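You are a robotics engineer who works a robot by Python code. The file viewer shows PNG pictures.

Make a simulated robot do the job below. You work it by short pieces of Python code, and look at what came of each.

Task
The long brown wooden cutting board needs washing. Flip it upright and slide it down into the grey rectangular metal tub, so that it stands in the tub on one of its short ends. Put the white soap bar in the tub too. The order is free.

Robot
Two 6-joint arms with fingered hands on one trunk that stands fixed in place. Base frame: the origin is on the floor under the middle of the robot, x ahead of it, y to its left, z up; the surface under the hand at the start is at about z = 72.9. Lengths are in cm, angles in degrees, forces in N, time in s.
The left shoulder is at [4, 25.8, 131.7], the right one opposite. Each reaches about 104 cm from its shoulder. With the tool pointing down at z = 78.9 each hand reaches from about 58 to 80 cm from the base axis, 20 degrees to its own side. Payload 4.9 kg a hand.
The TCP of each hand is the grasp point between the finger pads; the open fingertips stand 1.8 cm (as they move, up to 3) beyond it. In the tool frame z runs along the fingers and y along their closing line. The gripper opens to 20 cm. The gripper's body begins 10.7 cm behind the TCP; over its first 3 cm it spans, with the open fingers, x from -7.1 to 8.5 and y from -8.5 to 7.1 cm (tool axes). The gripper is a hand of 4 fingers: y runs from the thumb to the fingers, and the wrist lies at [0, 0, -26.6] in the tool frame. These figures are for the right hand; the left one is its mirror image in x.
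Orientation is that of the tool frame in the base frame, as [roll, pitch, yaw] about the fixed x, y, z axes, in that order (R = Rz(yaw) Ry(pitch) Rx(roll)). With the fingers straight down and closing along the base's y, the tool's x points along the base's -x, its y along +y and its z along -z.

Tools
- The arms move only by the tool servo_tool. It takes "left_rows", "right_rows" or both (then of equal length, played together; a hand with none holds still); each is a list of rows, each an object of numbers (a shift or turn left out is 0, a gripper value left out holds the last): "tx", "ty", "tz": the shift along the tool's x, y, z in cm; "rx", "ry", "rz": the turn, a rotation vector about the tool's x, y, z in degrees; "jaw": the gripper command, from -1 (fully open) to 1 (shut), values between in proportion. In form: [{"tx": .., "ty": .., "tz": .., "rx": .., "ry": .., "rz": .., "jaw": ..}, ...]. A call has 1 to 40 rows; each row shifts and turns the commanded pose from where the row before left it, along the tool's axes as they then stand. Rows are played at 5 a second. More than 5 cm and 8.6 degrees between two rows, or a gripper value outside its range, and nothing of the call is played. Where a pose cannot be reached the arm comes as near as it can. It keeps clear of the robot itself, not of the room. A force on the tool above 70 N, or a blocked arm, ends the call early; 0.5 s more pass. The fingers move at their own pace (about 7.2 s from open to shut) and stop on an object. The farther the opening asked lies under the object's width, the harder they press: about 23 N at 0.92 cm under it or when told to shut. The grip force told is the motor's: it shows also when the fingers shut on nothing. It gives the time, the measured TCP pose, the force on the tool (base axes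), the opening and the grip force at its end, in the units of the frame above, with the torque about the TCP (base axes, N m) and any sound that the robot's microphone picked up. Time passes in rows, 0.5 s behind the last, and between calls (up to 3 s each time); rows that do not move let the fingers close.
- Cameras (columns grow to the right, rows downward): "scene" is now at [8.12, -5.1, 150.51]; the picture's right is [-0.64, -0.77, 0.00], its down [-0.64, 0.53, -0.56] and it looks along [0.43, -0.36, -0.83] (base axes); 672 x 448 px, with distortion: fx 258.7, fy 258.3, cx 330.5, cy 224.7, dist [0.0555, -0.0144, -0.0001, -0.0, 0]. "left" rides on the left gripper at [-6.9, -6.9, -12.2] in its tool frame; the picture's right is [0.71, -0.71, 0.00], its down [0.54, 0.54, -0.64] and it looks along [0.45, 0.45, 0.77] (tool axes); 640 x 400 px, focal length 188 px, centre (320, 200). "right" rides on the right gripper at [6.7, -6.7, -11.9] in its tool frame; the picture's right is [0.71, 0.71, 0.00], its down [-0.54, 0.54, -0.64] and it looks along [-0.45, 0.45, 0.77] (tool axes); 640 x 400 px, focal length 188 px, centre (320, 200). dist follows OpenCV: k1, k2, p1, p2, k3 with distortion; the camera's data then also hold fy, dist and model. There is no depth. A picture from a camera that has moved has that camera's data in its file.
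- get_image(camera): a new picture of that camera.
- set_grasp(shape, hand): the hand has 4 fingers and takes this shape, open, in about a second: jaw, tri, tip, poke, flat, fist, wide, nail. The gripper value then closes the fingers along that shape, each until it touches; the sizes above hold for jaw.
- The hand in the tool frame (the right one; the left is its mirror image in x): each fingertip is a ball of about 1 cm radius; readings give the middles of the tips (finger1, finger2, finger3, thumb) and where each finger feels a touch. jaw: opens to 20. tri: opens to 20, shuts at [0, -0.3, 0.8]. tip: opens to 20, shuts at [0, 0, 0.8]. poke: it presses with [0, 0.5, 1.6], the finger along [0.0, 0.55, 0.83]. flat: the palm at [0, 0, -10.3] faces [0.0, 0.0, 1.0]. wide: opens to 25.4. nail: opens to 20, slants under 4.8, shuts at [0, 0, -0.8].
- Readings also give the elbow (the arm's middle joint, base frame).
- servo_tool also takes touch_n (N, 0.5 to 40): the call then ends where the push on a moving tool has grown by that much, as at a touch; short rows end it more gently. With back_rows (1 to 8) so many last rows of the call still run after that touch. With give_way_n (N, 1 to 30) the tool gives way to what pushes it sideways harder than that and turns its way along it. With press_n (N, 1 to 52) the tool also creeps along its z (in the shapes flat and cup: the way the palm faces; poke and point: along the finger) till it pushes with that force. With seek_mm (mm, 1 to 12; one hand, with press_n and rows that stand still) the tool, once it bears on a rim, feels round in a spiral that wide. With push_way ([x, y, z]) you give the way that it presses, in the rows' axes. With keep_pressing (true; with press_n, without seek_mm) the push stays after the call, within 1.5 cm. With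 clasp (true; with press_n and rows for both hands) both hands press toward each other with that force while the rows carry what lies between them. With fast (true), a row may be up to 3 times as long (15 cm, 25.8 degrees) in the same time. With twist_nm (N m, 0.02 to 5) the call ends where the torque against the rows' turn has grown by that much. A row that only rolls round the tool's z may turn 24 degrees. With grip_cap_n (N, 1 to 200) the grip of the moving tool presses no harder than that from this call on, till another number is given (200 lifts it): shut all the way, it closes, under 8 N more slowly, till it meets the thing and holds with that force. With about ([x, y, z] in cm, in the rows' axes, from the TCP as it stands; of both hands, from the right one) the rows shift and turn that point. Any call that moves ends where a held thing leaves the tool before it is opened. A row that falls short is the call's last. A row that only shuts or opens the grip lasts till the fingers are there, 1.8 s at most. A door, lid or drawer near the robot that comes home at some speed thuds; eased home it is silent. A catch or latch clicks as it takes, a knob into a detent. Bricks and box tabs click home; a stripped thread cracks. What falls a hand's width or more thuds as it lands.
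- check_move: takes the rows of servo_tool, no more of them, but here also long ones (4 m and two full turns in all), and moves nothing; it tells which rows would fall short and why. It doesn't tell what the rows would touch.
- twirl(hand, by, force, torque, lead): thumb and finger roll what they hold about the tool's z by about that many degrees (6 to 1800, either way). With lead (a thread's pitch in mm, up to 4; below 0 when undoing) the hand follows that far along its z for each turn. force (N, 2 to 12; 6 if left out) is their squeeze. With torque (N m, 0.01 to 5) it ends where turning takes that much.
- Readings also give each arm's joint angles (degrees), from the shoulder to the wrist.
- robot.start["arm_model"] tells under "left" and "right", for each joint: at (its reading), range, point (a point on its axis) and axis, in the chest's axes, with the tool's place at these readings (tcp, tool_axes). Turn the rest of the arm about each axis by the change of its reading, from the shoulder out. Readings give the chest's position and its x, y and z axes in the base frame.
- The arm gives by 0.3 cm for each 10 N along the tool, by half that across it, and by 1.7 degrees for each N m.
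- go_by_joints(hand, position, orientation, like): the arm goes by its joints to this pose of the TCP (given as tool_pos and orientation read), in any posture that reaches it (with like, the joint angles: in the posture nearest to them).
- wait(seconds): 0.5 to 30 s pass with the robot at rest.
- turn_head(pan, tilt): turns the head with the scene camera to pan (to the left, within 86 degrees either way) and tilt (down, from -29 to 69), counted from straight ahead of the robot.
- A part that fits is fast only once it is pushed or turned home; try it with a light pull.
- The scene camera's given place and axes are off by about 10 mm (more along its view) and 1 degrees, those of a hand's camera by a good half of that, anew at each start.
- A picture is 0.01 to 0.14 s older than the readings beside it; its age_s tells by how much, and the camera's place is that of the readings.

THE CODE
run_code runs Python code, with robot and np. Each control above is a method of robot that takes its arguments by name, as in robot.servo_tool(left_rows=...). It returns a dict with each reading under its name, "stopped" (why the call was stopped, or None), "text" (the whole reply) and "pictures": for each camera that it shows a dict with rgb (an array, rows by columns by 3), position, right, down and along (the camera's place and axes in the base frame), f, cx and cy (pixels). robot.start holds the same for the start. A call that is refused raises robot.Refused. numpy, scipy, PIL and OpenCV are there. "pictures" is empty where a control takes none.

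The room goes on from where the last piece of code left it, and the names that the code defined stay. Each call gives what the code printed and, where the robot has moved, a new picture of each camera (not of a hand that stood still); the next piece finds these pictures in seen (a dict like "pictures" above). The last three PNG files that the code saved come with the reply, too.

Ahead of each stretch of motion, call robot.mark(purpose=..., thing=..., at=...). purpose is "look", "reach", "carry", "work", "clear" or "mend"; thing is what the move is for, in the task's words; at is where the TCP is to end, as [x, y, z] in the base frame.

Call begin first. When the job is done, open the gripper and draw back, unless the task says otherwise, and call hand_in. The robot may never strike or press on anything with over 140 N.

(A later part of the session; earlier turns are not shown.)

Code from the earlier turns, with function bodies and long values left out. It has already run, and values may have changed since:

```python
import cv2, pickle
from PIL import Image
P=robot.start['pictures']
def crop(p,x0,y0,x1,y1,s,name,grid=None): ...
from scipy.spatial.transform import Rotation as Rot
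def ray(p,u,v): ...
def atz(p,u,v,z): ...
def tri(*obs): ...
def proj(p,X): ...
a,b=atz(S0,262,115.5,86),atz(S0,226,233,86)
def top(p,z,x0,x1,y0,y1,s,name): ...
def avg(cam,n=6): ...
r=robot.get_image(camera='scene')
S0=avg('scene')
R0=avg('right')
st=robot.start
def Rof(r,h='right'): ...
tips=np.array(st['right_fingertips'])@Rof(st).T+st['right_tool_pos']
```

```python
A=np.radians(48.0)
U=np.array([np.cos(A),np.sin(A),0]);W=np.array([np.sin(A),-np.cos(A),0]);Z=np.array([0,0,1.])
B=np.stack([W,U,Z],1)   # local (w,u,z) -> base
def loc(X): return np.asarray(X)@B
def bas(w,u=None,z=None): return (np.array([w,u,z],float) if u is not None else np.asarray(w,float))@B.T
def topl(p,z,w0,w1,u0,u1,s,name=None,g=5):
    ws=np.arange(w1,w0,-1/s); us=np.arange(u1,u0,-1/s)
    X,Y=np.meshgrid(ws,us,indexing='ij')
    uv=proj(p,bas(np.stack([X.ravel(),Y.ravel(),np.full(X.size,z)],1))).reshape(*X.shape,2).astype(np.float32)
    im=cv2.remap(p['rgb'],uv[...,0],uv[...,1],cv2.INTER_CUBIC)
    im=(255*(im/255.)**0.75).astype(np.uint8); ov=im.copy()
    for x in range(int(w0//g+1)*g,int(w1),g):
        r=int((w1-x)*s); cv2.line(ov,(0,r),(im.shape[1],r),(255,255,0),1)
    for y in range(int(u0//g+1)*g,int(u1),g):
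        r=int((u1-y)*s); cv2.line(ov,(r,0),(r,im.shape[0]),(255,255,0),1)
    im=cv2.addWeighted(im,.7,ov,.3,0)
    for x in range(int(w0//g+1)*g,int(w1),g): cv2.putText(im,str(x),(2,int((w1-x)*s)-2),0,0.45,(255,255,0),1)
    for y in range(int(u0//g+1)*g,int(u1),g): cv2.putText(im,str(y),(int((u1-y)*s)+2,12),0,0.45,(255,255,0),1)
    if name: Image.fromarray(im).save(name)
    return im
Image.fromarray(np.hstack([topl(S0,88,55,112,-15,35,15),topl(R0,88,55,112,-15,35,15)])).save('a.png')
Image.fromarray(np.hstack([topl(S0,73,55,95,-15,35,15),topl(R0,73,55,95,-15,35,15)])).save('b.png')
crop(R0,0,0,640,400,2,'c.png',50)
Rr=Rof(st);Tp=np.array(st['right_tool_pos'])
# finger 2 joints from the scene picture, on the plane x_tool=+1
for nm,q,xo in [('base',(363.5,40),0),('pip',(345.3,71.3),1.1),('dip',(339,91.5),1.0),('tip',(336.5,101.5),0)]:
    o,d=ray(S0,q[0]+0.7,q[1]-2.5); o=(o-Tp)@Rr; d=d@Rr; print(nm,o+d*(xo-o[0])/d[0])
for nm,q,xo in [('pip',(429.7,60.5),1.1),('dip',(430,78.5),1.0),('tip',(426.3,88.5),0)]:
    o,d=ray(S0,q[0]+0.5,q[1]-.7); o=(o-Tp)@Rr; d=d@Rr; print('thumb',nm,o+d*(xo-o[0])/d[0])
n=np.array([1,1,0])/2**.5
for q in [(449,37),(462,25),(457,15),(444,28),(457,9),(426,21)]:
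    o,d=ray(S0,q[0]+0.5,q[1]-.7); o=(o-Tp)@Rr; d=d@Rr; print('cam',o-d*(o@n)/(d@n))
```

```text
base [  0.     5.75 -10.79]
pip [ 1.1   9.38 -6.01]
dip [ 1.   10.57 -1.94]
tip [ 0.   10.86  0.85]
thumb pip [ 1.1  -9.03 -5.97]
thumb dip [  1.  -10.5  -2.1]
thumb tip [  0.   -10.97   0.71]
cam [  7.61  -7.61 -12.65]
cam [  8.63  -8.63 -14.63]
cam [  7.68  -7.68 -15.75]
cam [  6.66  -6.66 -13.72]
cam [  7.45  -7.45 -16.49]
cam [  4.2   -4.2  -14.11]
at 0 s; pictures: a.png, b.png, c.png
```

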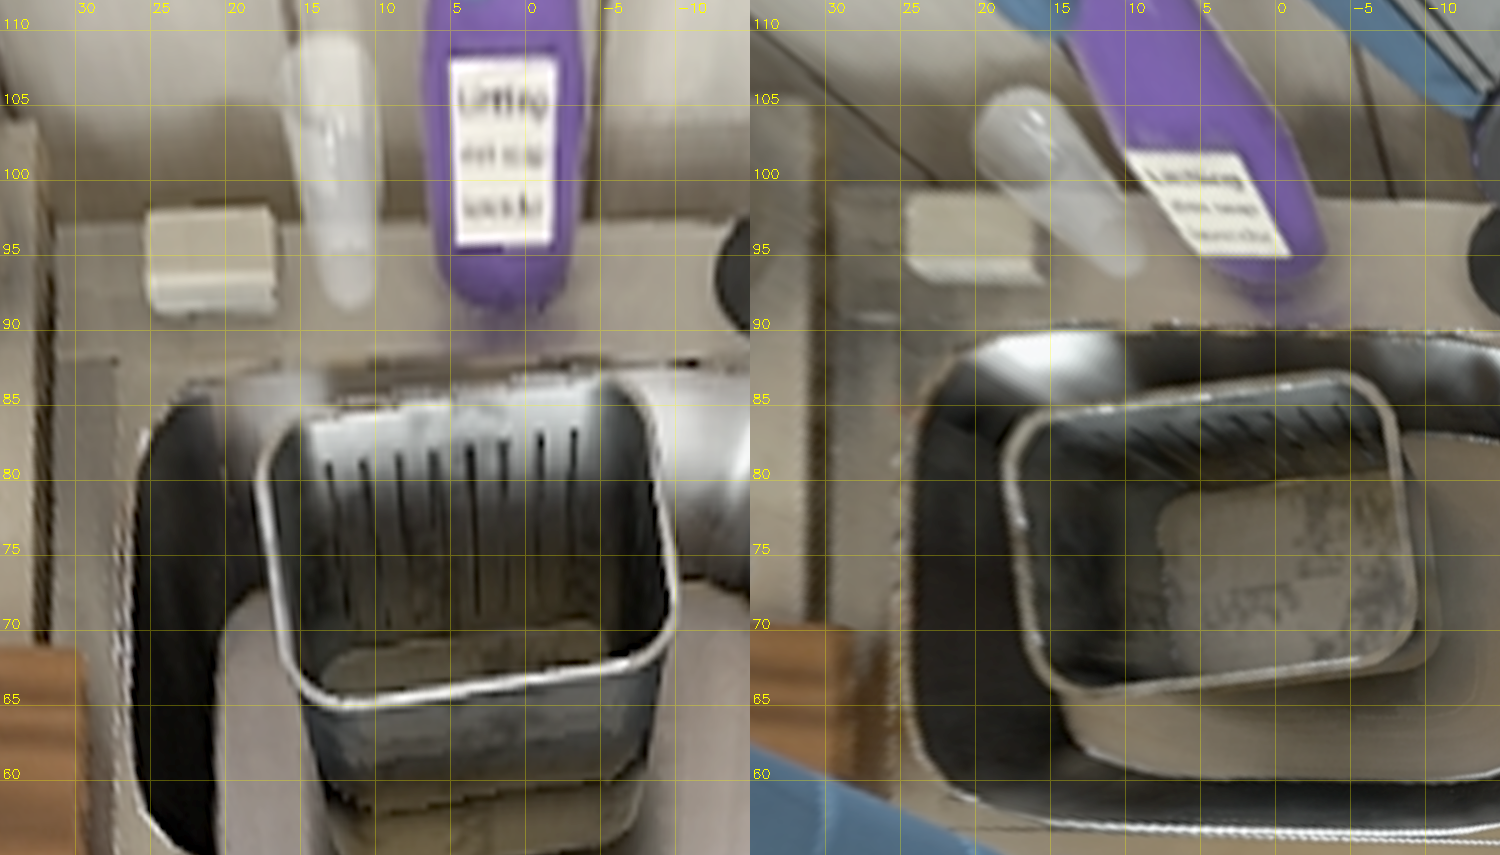

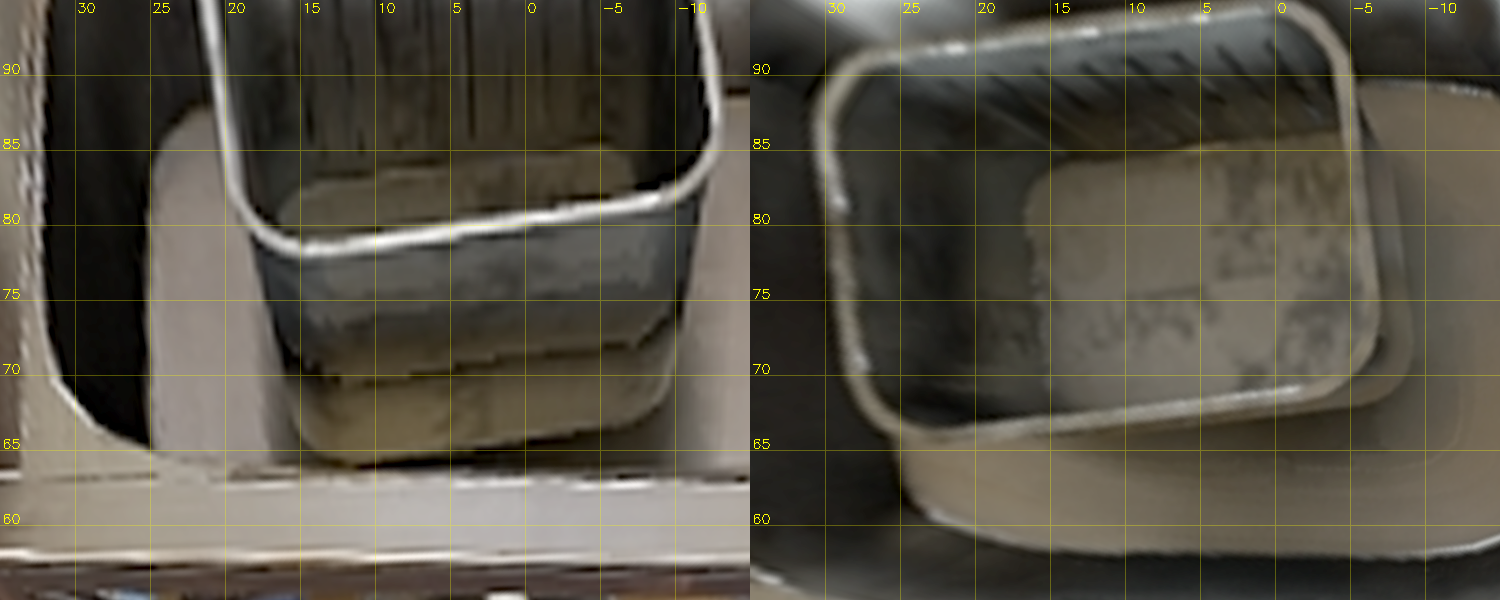

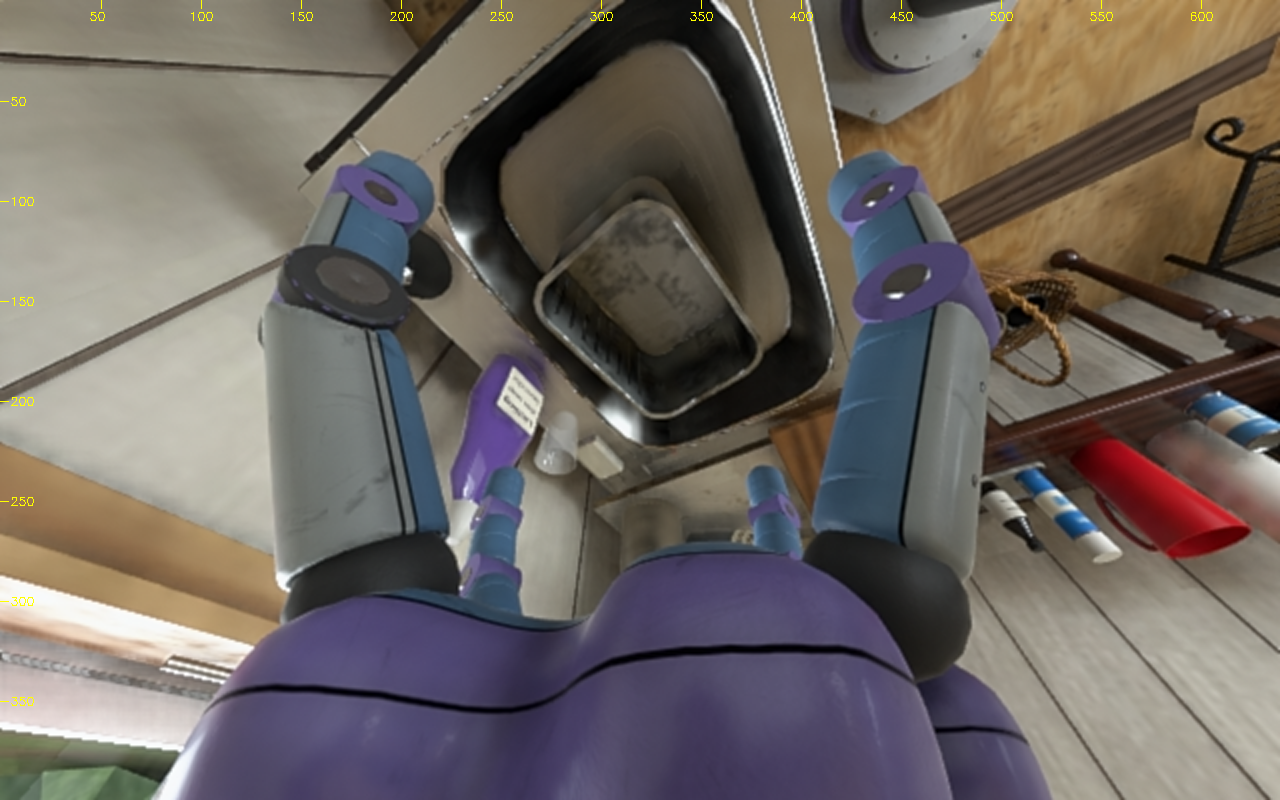

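```python
from scipy.optimize import least_squares
from scipy.spatial.transform import Slerp, RotationSpline
from scipy.interpolate import CubicSpline, PchipInterpolator
AM=st['arm_model']['right'];CH=np.array(st['chest position'])
def fk(q):
    R=np.eye(3);t=np.zeros(3);pts=[]
    for i in range(7):
        p=np.array(AM['point'][i]);a=np.array(AM['axis'][i]);pts.append(R@p+t+CH)
        if np.linalg.norm(a)<.5: continue
        Ri=Rot.from_rotvec(a/np.linalg.norm(a)*np.radians(q[i]-AM['at'][i])).as_matrix()
        t=t+R@(p-Ri@p);R=R@Ri
    return R@np.array(AM['tcp'])+t+CH,R@np.array(AM['tool_axes']).T,np.array(pts)
IDX=[0,1,3,4,5,6];RG=np.array(AM['range'])[IDX]
def ik(p,R,q0):
    def f(x):
        q=np.zeros(7);q[IDX]=x;pp,RR,_=fk(q)
        return np.r_[pp-p,Rot.from_matrix(RR@R.T).as_rotvec()*30]
    s=least_squares(f,np.clip(np.array(q0)[IDX],RG[:,0]+.01,RG[:,1]-.01),bounds=(RG[:,0],RG[:,1]))
    q=np.zeros(7);q[IDX]=s.x;return q,np.linalg.norm(s.fun)
cur=st
def pose(): return np.array(cur['right_tool_pos'],float),Rof(cur)
def rv(ax,deg): return Rot.from_rotvec(np.array(ax,float)/np.linalg.norm(ax)*np.radians(deg)).as_matrix()
def path(wps,step=3.0,dang=6.5,ease=True,start=None):
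    ps=[start or pose()]+list(wps)
    d=[max(np.linalg.norm(b[0]-a[0])/step,np.degrees(Rot.from_matrix(a[1].T@b[1]).magnitude())/dang,1e-3) for a,b in zip(ps,ps[1:])]
    s=np.r_[0,np.cumsum(d)]
    fp=PchipInterpolator(s,loc(np.array([p[0] for p in ps])));fr=Slerp(s,Rot.from_matrix([p[1] for p in ps]))
    n=max(1,int(np.ceil(s[-1])))
    w=np.ones(n)
    if ease and n>=3: w=np.r_[.35,.7,np.ones(n-2),.7,.35]
    t=np.minimum(np.cumsum(w)/w.sum()*s[-1],s[-1])
    return [(bas(fp(x)),fr(x).as_matrix()) for x in t]
def torows(ps,jaw=None,start=None):
    p,R=start or pose();rows=[]
    for i,(p2,R2) in enumerate(ps):
        t=R.T@(p2-p);r=np.degrees(Rot.from_matrix(R.T@R2).as_rotvec())
        row=dict(zip(['tx','ty','tz','rx','ry','rz'],map(float,np.r_[t,r])))
        if jaw is not None: row['jaw']=float(jaw if np.isscalar(jaw) else jaw[i])
        rows.append(row);p,R=p2,R2
    return rows
def jpath(ps,every=3,q=None):
    q=np.array(cur['right_joint angles']) if q is None else q
    for i,(p,R) in enumerate(ps):
        q,e=ik(p,R,q)
        if i%every==0 or i==len(ps)-1 or e>.1: print(i,loc(p),q.round(0),round(e,2),'elbow',loc(fk(q)[2][3]).round(0))
    return q
def show(r=None):
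    r=r or cur
    print('t',r['time'],'stopped',r['stopped'],'loc',loc(r['right_tool_pos']),'ori',r['right_orientation'],'F',loc(r['right_wrist_force']),'T',loc(r['right_torque']),'gap',r['right_finger_gap'],'grip',r['right_grasp_force'])
    print(' tips',loc(tipsof(r)).round(2).tolist())
def tipsof(r): return np.array(r['right_fingertips'])@Rof(r).T+r['right_tool_pos']
def go(rows,**k):
    global cur
    cur=robot.servo_tool(right_rows=rows,**k);show();return cur
def Rdiag(tilt,yaw=0):
    # camera (between finger1 and thumb) on top; tool z tilted toward the wall
    h=rv(Z,yaw)@W;t=np.radians(tilt)
    z=h*np.sin(t)-Z*np.cos(t);c=h*np.cos(t)+Z*np.sin(t);s=np.cross(z,c)
    return np.stack([(c+s)/2**.5,(s-c)/2**.5,z],1)
def lowmid(r): return np.array([-r/2,r/2,0.8])
for tilt in (45,50):
    Rs=Rdiag(tilt,0);g=bas(96,21,86.5)-Rs@lowmid(8.6)
    print('tilt',tilt,loc(g))
    pre=g-Rs[:,2]*12+Z*6
    ps=path([(pre,Rs),(g,Rs)]);jpath(ps,4)
print(robot.check_move(right_rows=torows(ps))['text'])
print('bottle top',loc(tri((S0,341,64),(R0,226,272))[0]))
crop(S0,200,0,380,140,6,'a.png',10)
```

```text
tilt 45 [99.73 21.   91.37]
0 [ 70.51  -7.36 117.48] [ -4. 120.   0. 105. -91.  95. 101.] 0.0 elbow [ 45. -38. 150.]
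4 [ 73.46   1.43 116.96] [-21. 147.   0. 100. -67.  73.  87.] 1.29 elbow [ 44. -22. 160.]
5 [ 74.35   3.58 116.67] [-21. 147.   0. 100. -67.  69.  84.] 3.37 elbow [ 45. -22. 160.]
6 [ 75.27   5.64 116.33] [-22. 147.   0. 101. -68.  65.  81.] 5.27 elbow [ 45. -22. 160.]
7 [ 76.23   7.58 115.93] [-22. 147.   0. 102. -70.  61.  78.] 7.01 elbow [ 45. -22. 160.]
8 [ 77.22   9.42 115.47] [-23. 147.   0. 102. -72.  57.  76.] 8.55 elbow [ 45. -22. 159.]
9 [ 78.24  11.14 114.96] [-23. 147.   0. 103. -74.  53.  74.] 9.92 elbow [ 45. -21. 159.]
10 [ 79.29  12.73 114.39] [-24. 147.   0. 103. -77.  49.  72.] 11.09 elbow [ 46. -21. 159.]
11 [ 80.36  14.2  113.77] [-25. 147.   0. 104. -80.  45.  71.] 12.08 elbow [ 46. -21. 159.]
12 [ 81.46  15.54 113.1 ] [-27. 147.   0. 104. -84.  42.  70.] 12.88 elbow [ 46. -20. 158.]
13 [ 82.58  16.75 112.38] [-28. 147.   0. 104. -88.  38.  69.] 13.49 elbow [ 47. -20. 158.]
14 [ 83.73  17.81 111.62] [-30. 147.   0. 104. -94.  35.  69.] 13.93 elbow [ 47. -19. 157.]
15 [ 84.89  18.73 110.81] [-31. 147.   0. 103. -99.  32.  69.] 14.18 elbow [ 48. -19. 157.]
16 [ 86.08  19.5  109.95] [ -33.  147.    0.  102. -106.   29.   70.] 14.27 elbow [ 49. -18. 156.]
17 [ 87.28  20.12 109.05] [ -35.  147.    0.  101. -113.   27.   72.] 14.2 elbow [ 49. -18. 155.]
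18 [ 88.49  20.58 108.1 ] [ -37.  147.    0.  100. -120.   25.   73.] 13.98 elbow [ 50. -17. 155.]
19 [ 89.72  20.87 107.12] [ -40.  147.    0.   99. -128.   23.   75.] 13.6 elbow [ 51. -17. 154.]
20 [ 90.96  21.   106.09] [ -42.  147.    0.   97. -136.   22.   78.] 13.09 elbow [ 51. -16. 153.]
21 [ 92.25  21.   104.8 ] [ -44.  147.    0.   95. -139.   20.   81.] 13.11 elbow [ 52. -15. 152.]
22 [ 93.62  21.   102.83] [ -47.  147.    0.   92. -142.   18.   85.] 13.41 elbow [ 53. -15. 151.]
23 [ 95.07  21.   100.34] [ -51.  147.    0.   89. -148.   17.   92.] 13.84 elbow [ 53. -14. 149.]
24 [96.57 21.   97.5 ] [ -55.  147.    0.   85. -156.   15.  101.] 14.42 elbow [ 54. -13. 147.]
25 [98.11 21.   94.5 ] [ -59.  147.    0.   81. -164.   13.  110.] 15.14 elbow [ 55. -12. 145.]
26 [99.19 21.   92.4 ] [ -61.  147.    0.   79. -164.   11.  112.] 15.75 elbow [ 55. -12. 144.]
27 [99.73 21.   91.37] [ -63.  147.    0.   77. -164.   10.  113.] 16.09 elbow [ 56. -12. 143.]
tilt 50 [99.3  21.   91.67]
0 [ 70.43  -7.37 117.48] [ -4. 120.   0. 105. -92.  95. 102.] 0.0 elbow [ 45. -38. 150.]
4 [ 72.72   1.39 116.93] [-20. 147.   0. 102. -68.  72.  89.] 1.52 elbow [ 44. -22. 160.]
5 [ 73.47   3.54 116.63] [-20. 147.   0. 103. -69.  69.  87.] 3.64 elbow [ 44. -22. 160.]
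6 [ 74.28   5.59 116.27] [-20. 147.   0. 104. -71.  65.  84.] 5.59 elbow [ 44. -22. 160.]
7 [ 75.14   7.53 115.85] [-21. 147.   0. 105. -73.  61.  82.] 7.36 elbow [ 44. -22. 160.]
8 [ 76.05   9.36 115.38] [-21. 147.   0. 105. -75.  57.  81.] 8.94 elbow [ 45. -22. 160.]
9 [ 77.01  11.07 114.84] [-22. 147.   0. 106. -78.  53.  79.] 10.32 elbow [ 45. -22. 160.]
10 [ 78.    12.66 114.26] [-23. 147.   0. 107. -82.  49.  78.] 11.51 elbow [ 45. -21. 159.]
11 [ 79.04  14.13 113.62] [-24. 147.   0. 107. -87.  46.  78.] 12.5 elbow [ 46. -21. 159.]
12 [ 80.11  15.47 112.93] [-25. 147.   0. 108. -92.  42.  78.] 13.29 elbow [ 46. -21. 159.]
13 [ 81.22  16.68 112.19] [-27. 147.   0. 108. -98.  39.  78.] 13.89 elbow [ 47. -20. 158.]
14 [ 82.36  17.74 111.4 ] [ -29.  147.    0.  107. -105.   37.   79.] 14.3 elbow [ 47. -20. 158.]
15 [ 83.52  18.67 110.56] [ -30.  147.    0.  107. -112.   34.   81.] 14.53 elbow [ 48. -19. 157.]
16 [ 84.71  19.45 109.68] [ -33.  147.    0.  106. -119.   33.   82.] 14.58 elbow [ 48. -18. 156.]
17 [ 85.93  20.07 108.76] [ -35.  147.    0.  105. -127.   31.   84.] 14.47 elbow [ 49. -18. 156.]
18 [ 87.16  20.54 107.8 ] [ -37.  147.    0.  104. -135.   30.   86.] 14.19 elbow [ 50. -17. 155.]
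19 [ 88.41  20.85 106.79] [ -39.  147.    0.  102. -143.   29.   88.] 13.77 elbow [ 50. -17. 154.]
20 [ 89.67  20.99 105.75] [ -42.  147.    0.  101. -151.   28.   89.] 13.21 elbow [ 51. -16. 153.]
21 [ 90.98  21.   104.52] [ -44.  147.    0.   98. -155.   27.   92.] 13.11 elbow [ 52. -15. 152.]
22 [ 92.44  21.   102.65] [ -47.  147.    0.   95. -158.   26.   95.] 13.39 elbow [ 53. -15. 151.]
23 [ 94.04  21.   100.27] [ -51.  147.    0.   92. -162.   24.  101.] 13.82 elbow [ 53. -14. 149.]
24 [95.72 21.   97.56] [ -54.  147.    0.   88. -164.   21.  104.] 14.41 elbow [ 54. -13. 147.]
25 [97.45 21.   94.68] [ -58.  147.    0.   84. -164.   18.  107.] 15.19 elbow [ 55. -13. 146.]
26 [98.68 21.   92.66] [ -60.  147.    0.   81. -164.   16.  108.] 15.85 elbow [ 55. -12. 144.]
27 [99.3  21.   91.67] [ -61.  147.    0.   80. -164.   15.  109.] 16.21 elbow [ 55. -12. 144.]
right hand would fall short: row 5, 6, 7, 8, 9, 10, 11, 12, 13, 14, 15, 16, 18, 25, 26, 27 (row 5: joint 2 at its end (1 is at the shoulder); short by 1.8 cm and 4.0 degrees; another posture of the arm reaches the last pose)
right fingertips at the last pose, as now bent (base frame): [[86.9, -60.3, 96.9], [79.5, -53.6, 85.1], [89.8, -42.1, 85.1], [97.2, -48.8, 96.9]]
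bottle top [ 96.68   1.78 111.27]
at 0 s; pictures: scene, a.png
```

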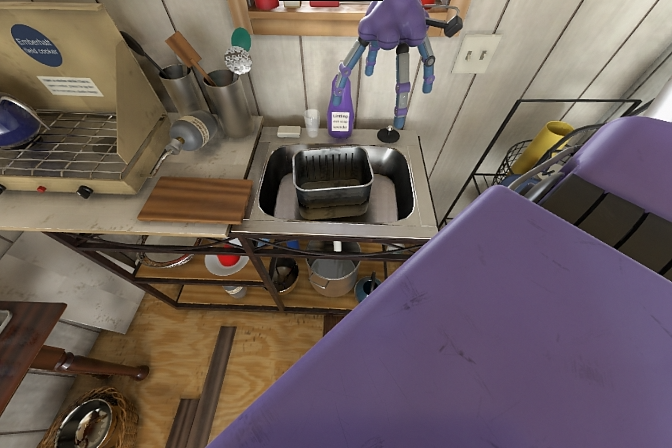

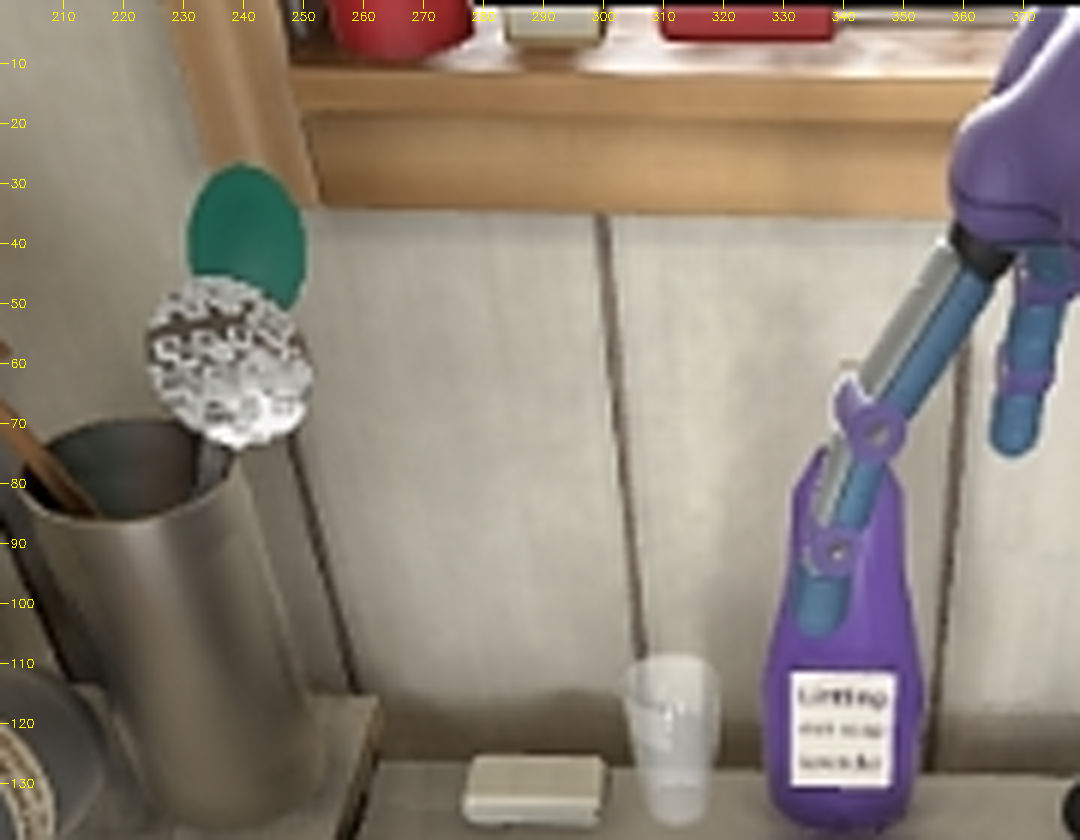

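```python
rng=np.random.default_rng(0)
def allik(p,R,n=40):
    out=[]
    for _ in range(n):
        q0=np.zeros(7);q0[IDX]=rng.uniform(RG[:,0],RG[:,1])
        q,e=ik(p,R,q0)
        if e<.05 and not any(np.abs(q-o).max()<1 for o in out): out.append(q)
    return sorted(out,key=lambda q:q[1])
def lst(nm,p,R):
    print(nm,loc(p))
    for q in allik(p,R): print('   ',q.round(0),'elbow',fk(q)[2][3].round(0))
for tilt,yaw in ((40,0),(45,0),(50,0),(45,10)):
    Rs=Rdiag(tilt,yaw);lst(f'soap {tilt} {yaw}',bas(96,21,86.5)-Rs@lowmid(8.6),Rs)
lst('tub soap',bas(76,4.2,77),Rdiag(0,5.5))
lst('above tub',bas(76,4.2,97),Rdiag(0,5.5))
def Ry_(y,z):
    y=np.array(y,float);z=np.array(z,float);z/=np.linalg.norm(z);y-=z*(y@z);y/=np.linalg.norm(y);return np.stack([np.cross(y,z),y,z],1)
lst('board y=+W',bas(61,35,88),Ry_(W,-Z))
lst('board y=-W',bas(61,35,88),Ry_(-W,-Z))
lst('board lifted',bas(61,35,118),Ry_(W,-Z))
lst('board lifted2',bas(61,50,115),Ry_(W,-Z))
lst('over tub y=U',bas(76,4,118),Ry_(U,-Z))
lst('in tub y=U',bas(76,4,98),Ry_(U,-Z))
```

```text
soap 40 0 [100.14  21.    91.02]
    [ 57.  11.   0.  32. 143.  67. -23.] elbow [ 37. -33. 115.]
    [  57.   11.    0.   32.   -0.  -67. -167.] elbow [ 37. -33. 115.]
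soap 45 0 [99.73 21.   91.37]
    [ 51.  11.   0.  41. 140.  66. -21.] elbow [ 35. -33. 111.]
    [  51.   11.    0.   41.   -4.  -66. -165.] elbow [ 35. -33. 111.]
soap 50 0 [99.3  21.   91.67]
    [ 47.  10.   0.  47. 137.  64. -18.] elbow [ 33. -32. 109.]
    [  47.   10.    0.   47.   -9.  -64. -163.] elbow [ 33. -32. 109.]
soap 45 10 [99.68 21.65 91.37]
    [ 48.  13.   0.  46. 151.  63. -33.] elbow [ 33. -34. 110.]
tub soap [76.   4.2 77. ]
    [ 22.  25.   0.  73. 162. 120. -56.] elbow [ 20. -42. 102.]
    [  22.   25.    0.   73.   64. -120. -155.] elbow [ 20. -42. 102.]
above tub [76.   4.2 97. ]
board y=+W [61. 35. 88.]
    [  40.  -11.    0.   67.   43. -137.   98.] elbow [ 30. -18. 106.]
board y=-W [61. 35. 88.]
    [  40.  -11.    0.   67.   43. -137.  -82.] elbow [ 30. -18. 106.]
    [ 40. -11.   0.  67. 119. 137.  -5.] elbow [ 30. -18. 106.]
board lifted [ 61.  35. 118.]
board lifted2 [ 61.  50. 115.]
over tub y=U [ 76.   4. 118.]
in tub y=U [76.  4. 98.]
at 0 s; pictures: none, as the robot has not moved
```

```python
def Rb(head,tilt,sg=1):
    # fingers point down and toward heading (local angle from W toward U); y is the level pinch axis
    h=rv(Z,head)@W;t=np.radians(tilt)
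    return Ry_(sg*np.cross(h,Z),h*np.sin(t)-Z*np.cos(t))
qB=np.array([40,-11,0,67,43,-137,98.])
for (w,u,z,hd) in [(61,35,88,90),(61,37,98,90),(61,42,106,90),(61,48,112,90),(61,40,116,90),(61,40,116,60),(68,22,118,45),(76,4,118,5.5),(76,4,108,5.5),(70,4,98,5.5),(83,4,98,5.5)]:
    print((w,u,z,hd))
    for tilt in (0,15,30,45,60,75):
        best=None
        for q0 in ([40,-11,0,67,43,-137,98.],[50,20,0,90,40,-110,100.],[40,20,0,90,80,-100,60.],[40,20,0,90,0,-100,100.]):
            q,e=ik(bas(w,u,z),Rb(hd,tilt,1),q0)
            if e<.05 and q[5]<0: best=q;break
        print('    ',tilt,None if best is None else best.round(0))
```

```text
(61, 35, 88, 90)
     0 [  40.  -11.    0.   67.   43. -137.   98.]
     15 [  31.   -7.    0.   81.   49. -127.   91.]
     30 [  23.   -2.    0.   89.   56. -111.   83.]
     45 [ 16.   4.   0.  93.  64. -92.  72.]
     60 [ 10.   9.   0.  92.  76. -73.  56.]
     75 [  7.  11.   0.  86.  95. -60.  33.]
(61, 37, 98, 90)
     0 [  48.  -13.    0.   68.   59. -157.  116.]
     15 [  40.   -9.    0.   82.   60. -144.  106.]
     30 [  31.   -4.    0.   92.   64. -127.   96.]
     45 [  23.    2.    0.   98.   68. -106.   85.]
     60 [ 16.   8.   0.  99.  74. -84.  71.]
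     75 [ 10.  11.   0.  97.  87. -66.  51.]
(61, 42, 106, 90)
     0 [  61.  -15.    0.   56.   63. -161.  123.]
     15 [  51.  -12.    0.   73.   64. -150.  114.]
     30 [  43.   -8.    0.   86.   64. -134.  103.]
     45 [  34.   -3.    0.   94.   67. -115.   92.]
     60 [ 26.   1.   0.  98.  71. -94.  79.]
     75 [ 19.   5.   0.  98.  79. -73.  63.]
(61, 48, 112, 90)
     0 [  81.  -16.    0.   26.   50. -138.  109.]
     15 [  64.  -15.    0.   57.   58. -143.  112.]
     30 [  54.  -12.    0.   74.   60. -132.  104.]
     45 [  45.   -9.    0.   85.   62. -116.   94.]
     60 [ 36.  -5.   0.  92.  65. -97.  83.]
     75 [ 29.  -2.   0.  93.  72. -78.  68.]
(61, 40, 116, 90)
     0 None
     15 None
     30 [  51.   -7.    0.   88.   85. -157.  125.]
     45 [  42.   -1.    0.   98.   79. -131.  108.]
     60 [  33.    4.    0.  104.   78. -106.   94.]
     75 [ 25.   8.   0. 106.  80. -82.  78.]
(61, 40, 116, 60)
     0 None
     15 None
     30 [  47.  -17.    0.   95.   53. -148.  137.]
     45 [  36.  -18.    0.  107.   38. -124.  117.]
     60 [  25.  -19.    0.  115.   30. -100.  101.]
     75 [ 15. -19.   0. 119.  29. -74.  86.]
(68, 22, 118, 45)
     0 None
     15 None
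     30 None
     45 [  32.   13.    0.  122.   69. -139.  149.]
     60 [  20.   19.    0.  130.   51. -107.  134.]
     75 [  7.  22.   0. 133.  33. -75. 126.]
(76, 4, 118, 5.5)
     0 None
     15 [-19. 147.   0. 101. 147. -60. 157.]
     30 None
     45 None
     60 None
     75 [   4.   36.    0.  135.   14. -100.  168.]
(76, 4, 108, 5.5)
     0 None
     15 None
     30 None
     45 None
     60 [   2.   35.    0.  129.   26. -105.  171.]
     75 [ -6.  28.   0. 129.  -4. -82. 165.]
(70, 4, 98, 5.5)
     0 None
     15 None
     30 None
     45 [  -3.   28.    0.  129.   33. -112.  172.]
     60 [-12.  18.   0. 130.   2. -88. 161.]
     75 [-19.  10.   0. 127. -28. -62. 161.]
(83, 4, 98, 5.5)
     0 None
     15 None
     30 [  20.   35.    0.  101.   57. -118.  167.]
     45 [  10.   35.    0.  109.   37. -100.  164.]
     60 [  1.  31.   0. 112.  13. -81. 162.]
     75 [ -4.  26.   0. 111. -15. -63. 166.]
at 0 s; pictures: none, as the robot has not moved
```

```python
def Rd(tilt,yaw=0,roll=90): return Rdiag(tilt,yaw)@rv([0,0,1],roll)
def handpts(r=11):
    p=[]
    for d in ([1,0],[0,1],[-1,0],[0,-1]):
        d=np.array(d);p+=[np.r_[d*(r+1),1.8],np.r_[d*7,-11]]
    return np.array(p+[[8.7,-8.7,-14.6]])
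q0=np.array(st['right_joint angles'])
for (w,u,z,tilt) in [(84,20,108,45),(78,16,112,50),(75,5,115,50)]:
    R_=Rd(tilt);p_=bas(w,u,z)
    for q1 in allik(p_,R_,30):
        print((w,u,z,tilt),q1.round(0))
        for t in np.linspace(0,1,9):
            p,R,pts=fk(q0+(q1-q0)*t);H=loc(handpts()@R.T+p)
            a=np.array(st['right_tool_pos']);d=p_-a;s=np.clip((p-a)@d/(d@d),0,1)
            print('   ',loc(p).round(0),'z',loc(R[:,2]).round(1),'dev',np.linalg.norm(p-a-s*d).round(0),H.min(0).round(0),H.max(0).round(0))
```

```text
(84, 20, 108, 45) [ 37.   4.   0.  92. 119. 113.  39.]
    [ 70.  -8. 117.] z [ 0. -0. -1.] dev 0.0 [ 59. -20. 116.] [ 82.   3. 132.]
    [ 60.   1. 121.] z [-0.5  0.5 -0.8] dev 14.0 [ 49. -16. 112.] [ 71.  12. 133.]
    [ 54.   6. 133.] z [-0.7  0.7 -0.2] dev 26.0 [ 45. -13. 121.] [ 67.  15. 144.]
    [ 55.   1. 146.] z [-0.7  0.5  0.5] dev 34.0 [ 48. -11. 132.] [ 67.  12. 157.]
    [ 63.  -9. 152.] z [-0.4 -0.1  0.9] dev 36.0 [ 53. -20. 134.] [ 73.   1. 158.]
    [ 75. -18. 147.] z [ 0.  -0.6  0.8] dev 32.0 [ 63. -28. 134.] [ 85.  -6. 155.]
    [ 86. -17. 133.] z [ 0.5 -0.8  0.3] dev 24.0 [ 68. -26. 124.] [ 94.  -4. 143.]
    [ 90.  -3. 117.] z [ 0.8 -0.6 -0.3] dev 16.0 [ 73. -11. 107.] [ 99.   7. 126.]
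    [ 84.  20. 108.] z [ 0.7 -0.  -0.7] dev 0.0 [ 73.   8. 101.] [ 91.  28. 119.]
(84, 20, 108, 45) [  37.    4.    0.   92.   13. -113.  -67.]
    [ 70.  -8. 117.] z [ 0. -0. -1.] dev 0.0 [ 59. -20. 116.] [ 82.   3. 132.]
    [ 74.   3. 118.] z [ 0.1  0.5 -0.8] dev 5.0 [ 66. -15. 112.] [ 83.  12. 131.]
    [ 79.  12. 126.] z [ 0.2  0.9 -0.4] dev 14.0 [ 69.  -7. 115.] [ 90.  17. 136.]
    [ 85.  13. 135.] z [0.4 0.9 0.1] dev 25.0 [ 74.  -2. 123.] [ 97.  20. 147.]
    [ 92.   9. 139.] z [0.7 0.6 0.4] dev 31.0 [ 80.  -3. 125.] [102.  19. 151.]
    [ 98.   5. 135.] z [0.9 0.3 0.4] dev 31.0 [ 86.  -6. 121.] [103.  16. 147.]
    [ 99.   5. 125.] z [1. 0. 0.] dev 25.0 [ 85.  -7. 113.] [101.  17. 137.]
    [ 94.  11. 115.] z [ 0.9 -0.  -0.4] dev 14.0 [ 78.  -1. 103.] [100.  22. 125.]
    [ 84.  20. 108.] z [ 0.7 -0.  -0.7] dev 0.0 [ 73.   8. 101.] [ 91.  28. 119.]
(78, 16, 112, 50) [ 29.   2.   0. 110. 110. 120.  31.]
    [ 70.  -8. 117.] z [ 0. -0. -1.] dev 0.0 [ 59. -20. 116.] [ 82.   3. 132.]
    [ 58.   1. 119.] z [-0.5  0.4 -0.8] dev 15.0 [ 47. -16. 111.] [ 70.  11. 132.]
    [ 50.   6. 130.] z [-0.8  0.6 -0.2] dev 27.0 [ 42. -12. 119.] [ 63.  15. 141.]
    [ 50.   2. 144.] z [-0.8  0.4  0.5] dev 35.0 [ 43. -10. 129.] [ 61.  13. 155.]
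    [ 56.  -8. 151.] z [-0.5 -0.1  0.9] dev 36.0 [ 46. -19. 132.] [ 67.   3. 157.]
    [ 67. -16. 147.] z [-0.  -0.6  0.8] dev 31.0 [ 56. -26. 133.] [ 78.  -4. 155.]
    [ 78. -16. 135.] z [ 0.5 -0.8  0.4] dev 20.0 [ 60. -25. 126.] [ 87.  -3. 144.]
    [ 83.  -4. 120.] z [ 0.8 -0.6 -0.2] dev 12.0 [ 65. -13. 110.] [ 91.   6. 130.]
    [ 78.  16. 112.] z [ 0.8 -0.  -0.6] dev 0.0 [ 66.   4. 104.] [ 85.  24. 123.]
(78, 16, 112, 50) [  29.    2.    0.  110.   12. -120.  -68.]
    [ 70.  -8. 117.] z [ 0. -0. -1.] dev 0.0 [ 59. -20. 116.] [ 82.   3. 132.]
    [ 73.   4. 117.] z [ 0.1  0.5 -0.8] dev 3.0 [ 64. -14. 111.] [ 81.  13. 129.]
    [ 75.  14. 124.] z [ 0.2  0.9 -0.4] dev 11.0 [ 65.  -5. 113.] [ 87.  20. 135.]
    [ 80.  17. 134.] z [0.3 0.9 0.1] dev 21.0 [ 69.   1. 122.] [ 92.  22. 146.]
    [ 85.  13. 139.] z [0.6 0.7 0.4] dev 28.0 [ 74.   0. 125.] [ 95.  23. 151.]
    [ 90.   8. 137.] z [0.9 0.3 0.4] dev 28.0 [ 78.  -2. 122.] [ 96.  20. 149.]
    [ 91.   7. 128.] z [1.  0.1 0.1] dev 22.0 [ 78.  -5. 117.] [ 95.  19. 140.]
    [ 87.  10. 118.] z [ 1.  -0.  -0.3] dev 12.0 [ 71.  -2. 107.] [ 92.  21. 129.]
    [ 78.  16. 112.] z [ 0.8 -0.  -0.6] dev 0.0 [ 66.   4. 104.] [ 85.  24. 123.]
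(75, 5, 115, 50) [ 22.  26.   0. 127. 118. 141.  26.]
    [ 70.  -8. 117.] z [ 0. -0. -1.] dev 0.0 [ 59. -20. 116.] [ 82.   3. 132.]
    [ 56.   0. 120.] z [-0.5  0.3 -0.8] dev 17.0 [ 45. -16. 112.] [ 67.  11. 132.]
    [ 46.   4. 131.] z [-0.9  0.5 -0.2] dev 31.0 [ 38. -14. 120.] [ 59.  14. 142.]
    [ 44.  -1. 145.] z [-0.9  0.2  0.4] dev 39.0 [ 37. -13. 132.] [ 57.  11. 157.]
    [ 51. -11. 153.] z [-0.5 -0.2  0.8] dev 41.0 [ 40. -22. 134.] [ 63.   0. 161.]
    [ 63. -19. 151.] z [ 0.  -0.6  0.8] dev 36.0 [ 51. -30. 135.] [ 75.  -7. 160.]
    [ 75. -20. 140.] z [ 0.5 -0.8  0.4] dev 26.0 [ 57. -29. 131.] [ 85.  -8. 149.]
    [ 80. -11. 125.] z [ 0.8 -0.5 -0.2] dev 12.0 [ 61. -19. 116.] [ 87.  -1. 134.]
    [ 75.   5. 115.] z [ 0.8 -0.  -0.6] dev 0.0 [ 63.  -7. 107.] [ 82.  13. 126.]
(75, 5, 115, 50) [  22.   26.    0.  127.   48. -141.  -44.]
    [ 70.  -8. 117.] z [ 0. -0. -1.] dev 0.0 [ 59. -20. 116.] [ 82.   3. 132.]
    [ 71.   5. 118.] z [ 0.   0.5 -0.8] dev 5.0 [ 62. -13. 112.] [ 80.  14. 130.]
    [ 72.  16. 126.] z [ 0.1  0.9 -0.4] dev 16.0 [ 61.  -3. 115.] [ 83.  21. 136.]
    [ 76.  18. 136.] z [0.3 0.9 0.1] dev 25.0 [ 65.   3. 124.] [ 87.  23. 148.]
    [ 82.  14. 142.] z [0.6 0.7 0.4] dev 29.0 [ 69.   2. 126.] [ 92.  22. 153.]
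    [ 86.   7. 138.] z [0.9 0.4 0.3] dev 26.0 [ 74.  -3. 124.] [ 93.  18. 150.]
    [ 87.   4. 129.] z [ 1.   0.1 -0. ] dev 19.0 [ 73.  -8. 117.] [ 90.  16. 141.]
    [ 82.   4. 120.] z [ 0.9  0.  -0.4] dev 9.0 [ 67.  -8. 109.] [ 88.  15. 131.]
    [ 75.   5. 115.] z [ 0.8 -0.  -0.6] dev 0.0 [ 63.  -7. 107.] [ 82.  13. 126.]
at 0 s; pictures: none, as the robot has not moved
```

```python
from scipy.optimize import minimize
R1=Rd(45);p1=bas(84,20,106)
q1,_=ik(p1,R1,[37,4,0,92,13,-113,-67]);print(q1)
KP=np.array([[10,0,0],[-10,0,0],[0,10,0],[0,-10,0],[0,0,-26.]])
def samp(qs,n=8):
    return [a+(b-a)*t for a,b in zip(qs,qs[1:]) for t in np.linspace(0,1,n,endpoint=False)]+[qs[-1]]
def cost(x):
    qv=np.zeros(7);qv[IDX]=x
    K=[]
    for q in samp([q0,qv,q1],6):
        p,R,_=fk(q);K.append(KP@R.T+p)
    K=np.array(K);return np.linalg.norm(np.diff(K,axis=0),axis=2).mean(1).sum()
print('direct',cost(((q0+q1)/2)[IDX]))
res=[]
for x0 in ([0,115,105,0,-20,0],[0,60,110,-60,30,60],[0,90,105,60,-80,-50],((q0+q1)/2)[IDX]):
    s=minimize(cost,np.array(x0,float),method='L-BFGS-B',bounds=RG+[5,-5],options=dict(maxiter=50,eps=1e-2));res.append(s);print(s.fun,s.x)
s=min(res,key=lambda s:s.fun);qv=np.zeros(7);qv[IDX]=s.x
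for q in samp([q0,qv,q1],6):
    p,R,pts=fk(q);H=loc(handpts()@R.T+p);print(q.round(0),loc(p).round(0),'z',loc(R[:,2]).round(1),H.min(0).round(0),H.max(0).round(0),'elb',pts[3].round(0))
```

```text
[  35.27    4.34    0.     91.99   11.83 -110.39  -66.96]
direct 87.7788437735589
64.64609415608355 [  9.69   5.8   99.05 -51.48 -32.37 -47.42]
64.64609420939668 [  9.69   5.8   99.05 -51.47 -32.37 -47.43]
64.64609357033818 [  9.7    5.8   99.05 -51.47 -32.37 -47.43]
64.64609334497923 [  9.69   5.8   99.05 -51.48 -32.37 -47.42]
[ -1. 115.   0. 105. -97. 100. 102.] [ 70.  -8. 117.] z [ 0. -0. -1.] [ 59. -20. 116.] [ 82.   3. 132.] elb [  8. -60. 148.]
[  1.  97.   0. 104. -89.  78.  77.] [ 73.   2. 113.] z [ 0.   0.5 -0.9] [ 64. -16. 107.] [ 82.  10. 125.] elb [  7. -63. 136.]
[  3.  79.   0. 103. -82.  56.  52.] [ 75.  11. 113.] z [ 0.1  0.8 -0.6] [ 64.  -7. 102.] [ 86.  19. 125.] elb [  8. -62. 125.]
[  4.  60.   0. 102. -74.  34.  27.] [ 78.  18. 116.] z [ 0.2  1.  -0.1] [ 67.   0. 104.] [ 90.  22. 127.] elb [  9. -58. 114.]
[  6.  42.   0. 101. -67.  12.   2.] [ 82.  20. 117.] z [0.5 0.8 0.2] [ 71.   3. 106.] [ 93.  28. 129.] elb [ 10. -51. 105.]
[  8.  24.   0. 100. -59. -10. -23.] [ 85.  20. 115.] z [0.8 0.6 0.3] [ 73.   4. 104.] [ 92.  31. 126.] elb [ 12. -41.  98.]
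[ 10.   6.   0.  99. -51. -32. -47.] [ 84.  21. 108.] z [0.9 0.3 0.1] [72.  6. 98.] [ 88.  32. 119.] elb [ 14. -30.  96.]
[ 14.   6.   0.  98. -41. -45. -51.] [ 86.  19. 108.] z [ 1.   0.2 -0. ] [74.  5. 97.] [ 90.  30. 119.] elb [ 16. -29.  97.]
[ 18.   5.   0.  97. -30. -58. -54.] [ 87.  18. 107.] z [ 1.   0.1 -0.2] [73.  5. 96.] [ 91.  29. 117.] elb [ 19. -29.  98.]
[ 22.   5.   0.  96. -20. -71. -57.] [ 88.  18. 106.] z [ 0.9  0.  -0.3] [73.  6. 95.] [ 93.  29. 116.] elb [ 21. -29.  99.]
[ 27.   5.   0.  94.  -9. -84. -60.] [ 87.  18. 105.] z [ 0.9  0.  -0.5] [73.  6. 96.] [ 93.  29. 116.] elb [ 24. -29. 100.]
[ 31.   5.   0.  93.   1. -97. -64.] [ 86.  19. 105.] z [ 0.8 -0.  -0.6] [73.  7. 97.] [ 93.  29. 116.] elb [ 26. -29. 102.]
[  35.    4.    0.   92.   12. -110.  -67.] [ 84.  20. 106.] z [ 0.7 -0.  -0.7] [73.  8. 99.] [ 91.  28. 117.] elb [ 28. -29. 103.]
at 0 s; pictures: none, as the robot has not moved
```

```python
def atw(p,u,v,w):
    o,d=ray(p,u,v);return loc(o+d*(w-o@W)/(d@W))
print('holder base front',loc(atz(S0,236,137,85.5)))
for w in (88,92,96,100): print('skimmer',atw(S0,251,60,w),atw(S0,224,58,w),'rim',atw(S0,221,78,w),'green',atw(S0,250,40,w))
print('sill',atw(S0,300,11,102),atw(S0,300,35,106))
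qv=np.array([5,7,0,108,-48,-36,-48.])
for q in samp([q0,qv],8):
    p,R,pts=fk(q);H=loc(handpts()@R.T+p);print(q.round(0),loc(p).round(0),'z',loc(R[:,2]).round(1),H.min(0).round(0),H.max(0).round(0),'elb',pts[3].round(0))
pv,Rv,_=fk(qv)
ps=path([(bas(86,20.5,103),Rd(45))],start=(pv,Rv));jpath(ps,1,qv)
```

```text
holder base front [93.34 41.58 85.5 ]
skimmer [ 88.    26.82 115.3 ] [ 88.    34.23 115.56] rim [ 88.    37.02 110.18] green [ 88.    25.81 120.04]
skimmer [ 92.   28.1 113.5] [ 92.    35.89 113.78] rim [ 92.    38.83 108.12] green [ 92.    27.04 118.49]
skimmer [ 96.    29.38 111.71] [ 96.    37.55 112.  ] rim [ 96.    40.63 106.07] green [ 96.    28.27 116.94]
skimmer [100.    30.66 109.92] [100.    39.21 110.22] rim [100.    42.43 104.02] green [100.    29.5  115.39]
sill [102.    13.87 121.97] [106.    15.01 114.79]
[ -1. 115.   0. 105. -97. 100. 102.] [ 70.  -8. 117.] z [ 0. -0. -1.] [ 59. -20. 116.] [ 82.   3. 132.] elb [  8. -60. 148.]
[ -0. 102.   0. 105. -91.  83.  83.] [ 71.  -0. 113.] z [-0.   0.4 -0.9] [ 62. -17. 108.] [ 81.   9. 125.] elb [  7. -62. 139.]
[  1.  88.   0. 106. -84.  66.  64.] [ 72.   8. 112.] z [ 0.   0.7 -0.7] [ 62. -11. 103.] [ 82.  16. 124.] elb [  7. -63. 131.]
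[  1.  75.   0. 106. -78.  49.  46.] [ 73.  15. 113.] z [ 0.1  0.9 -0.4] [ 61.  -4. 102.] [ 84.  21. 124.] elb [  8. -62. 122.]
[  2.  61.   0. 106. -72.  32.  27.] [ 74.  19. 116.] z [ 0.2  1.  -0.1] [ 63.   2. 104.] [ 87.  23. 128.] elb [  8. -58. 114.]
[  3.  48.   0. 107. -66.  15.   8.] [ 77.  21. 118.] z [0.4 0.9 0.2] [ 67.   4. 107.] [ 88.  27. 130.] elb [  9. -53. 107.]
[  4.  34.   0. 107. -60.  -2. -11.] [ 80.  20. 119.] z [0.6 0.7 0.3] [ 68.   4. 108.] [ 89.  30. 130.] elb [  9. -47. 101.]
[  4.  21.   0. 108. -54. -19. -29.] [ 81.  19. 116.] z [0.8 0.5 0.3] [ 69.   3. 106.] [ 88.  30. 128.] elb [ 10. -39.  97.]
[  5.   7.   0. 108. -48. -36. -48.] [ 81.  18. 111.] z [1.  0.3 0.1] [ 69.   3. 101.] [ 85.  29. 122.] elb [ 11. -30.  95.]
0 [ 81.03  18.15 110.8 ] [  6.   7.   0. 108. -43. -38. -52.] 0.0 elbow [ 28. -15.  95.]
1 [ 81.43  18.34 110.17] [  7.   7.   0. 109. -35. -43. -58.] 0.0 elbow [ 29. -15.  95.]
2 [ 82.    18.61 109.28] [  9.   6.   0. 109. -26. -51. -65.] 0.0 elbow [ 30. -13.  96.]
3 [ 82.57  18.88 108.39] [ 12.   6.   0. 108. -18. -59. -68.] 0.0 elbow [ 31. -12.  96.]
4 [ 83.13  19.15 107.5 ] [ 15.   6.   0. 107. -12. -67. -70.] 0.0 elbow [ 32. -11.  97.]
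5 [ 83.7   19.41 106.61] [ 19.   5.   0. 104.  -7. -75. -71.] 0.0 elbow [34. -9. 98.]
6 [ 84.27  19.68 105.72] [ 23.   5.   0. 101.  -2. -83. -71.] 0.0 elbow [35. -7. 99.]
7 [ 84.84  19.95 104.83] [ 27.   5.   0.  97.   2. -90. -71.] 0.0 elbow [ 37.  -6. 100.]
8 [ 85.4   20.22 103.94] [ 31.   5.   0.  93.   6. -97. -70.] 0.0 elbow [ 39.  -4. 102.]
9 [ 85.8   20.41 103.31] [  34.    5.    0.   89.    8. -102.  -69.] 0.0 elbow [ 40.  -3. 103.]
10 [ 86.   20.5 103. ] [  35.    5.    0.   87.    9. -104.  -68.] 0.0 elbow [ 41.  -3. 103.]
at 0 s; pictures: none, as the robot has not moved
```

```python
qv=np.array([0,8,0,113,-46,-38,-50.]);pv,Rv,_=fk(qv);print(loc(pv))
print(max(loc(handpts()@fk(q)[1].T+fk(q)[0])[:,0].max() for q in samp([q0,qv],16)))
robot.mark(purpose='reach',thing='white soap bar',at=[float(x) for x in bas(99.5,21,91.5)])
cur=robot.go_by_joints(hand='right',position=pv.tolist(),orientation=Rot.from_matrix(Rv).as_euler('xyz',degrees=True).tolist(),like=qv.tolist())
print(cur['text']);show()
```

```text
[ 78.56  15.78 110.18]
86.27653615071549
Traceback (most recent call last):
  File "code12", line 5, in <module>
    cur=robot.go_by_joints(hand='right',position=pv.tolist(),orientation=Rot.from_matrix(Rv).as_euler('xyz',degrees=True).tolist(),like=qv.tolist())
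Refused: it found no way there; nothing moved
at 0 s; pictures: scene
```

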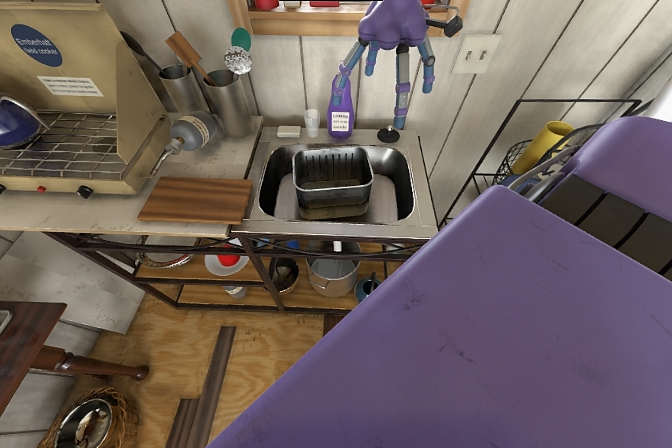

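```python
def chk(p,R): return robot.check_move(right_rows=torows([(p,R)]))['text'].split('\n')[0]
for q in ([0,8,0,113,-46,-38,-50.],[10,6,0,99,-51,-32,-47.],[10,20,0,105,-40,-40,-47.],[5,35,0,110,-40,-30,-30.],[2,60,0,106,-72,32,27.]):
    p,R,_=fk(q);print(q,loc(p),chk(p,R))
print('pre',chk(p1,R1))
print('grasp',chk(bas(99.7,21,91.4),Rd(45)))
print('tub',chk(bas(76,4.2,77),Rd(5,5.5)))
print('board',chk(bas(61,35,88),Rb(90,10,-1)))
print('board up',chk(bas(61,40,116),Rb(90,50,-1)))
print('over tub',chk(bas(76,4,117),Rb(5.5,55,-1)))
print('in tub',chk(bas(84,5,98),Rb(5.5,25,-1)))
```

```text
[0, 8, 0, 113, -46, -38, -50.0] [ 78.56  15.78 110.18] right hand would fall short: row 1 (row 1: joint 6 at its end (1 is at the shoulder); short by 13.2 cm and 49.0 degrees; another posture of the arm reaches the last pose)
[10, 6, 0, 99, -51, -32, -47.0] [ 83.74  21.34 108.45] right hand would fall short: row 1 (row 1: joint 6 at its end (1 is at the shoulder); short by 18.2 cm and 54.0 degrees; another posture of the arm reaches the last pose)
[10, 20, 0, 105, -40, -40, -47.0] [ 87.3   13.71 115.92] right hand would fall short: row 1 (row 1: joint 6 at its end (1 is at the shoulder); short by 12.3 cm and 46.0 degrees; another posture of the arm reaches the last pose)
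[5, 35, 0, 110, -40, -30, -30.0] [ 85.52  12.79 121.33] right hand would fall short: row 1 (row 1: joint 4 at its end (1 is at the shoulder); short by 11.2 cm and 49.0 degrees; another posture of the arm reaches the last pose)
[2, 60, 0, 106, -72, 32, 27.0] [ 74.55  19.1  115.54] right hand would fall short: row 1 (row 1: the arm can't take that pose from this posture; short by 23.1 cm and 86.0 degrees; another posture of the arm reaches the last pose)
pre right hand would fall short: row 1 (row 1: joint 2 at its end (1 is at the shoulder); short by 20.3 cm and 33.0 degrees; another posture of the arm reaches the last pose)
grasp right hand would fall short: row 1 (row 1: joint 2 at its end (1 is at the shoulder); short by 30.7 cm and 34.0 degrees; another posture of the arm reaches the last pose)
tub right hand would fall short: row 1 (row 1: joint 2 at its end (1 is at the shoulder); short by 9.5 cm and 8.0 degrees; another posture of the arm reaches the last pose)
board right hand would fall short: row 1 (row 1: joint 2 at its end (1 is at the shoulder); short by 35.8 cm and 52.0 degrees; another posture of the arm reaches the last pose)
board up right hand would fall short: row 1 (row 1: joint 2 at its end (1 is at the shoulder); short by 27.0 cm and 49.0 degrees; another posture of the arm reaches the last pose)
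over tub right hand would fall short: row 1 (row 1: joint 6 at its end (1 is at the shoulder); short by 2.3 cm and 10.0 degrees; another posture of the arm reaches the last pose)
in tub right hand would fall short: row 1 (row 1: joint 2 at its end (1 is at the shoulder); short by 1.1 cm and 1.0 degrees; another posture of the arm reaches the last pose)
at 0 s; pictures: scene
```

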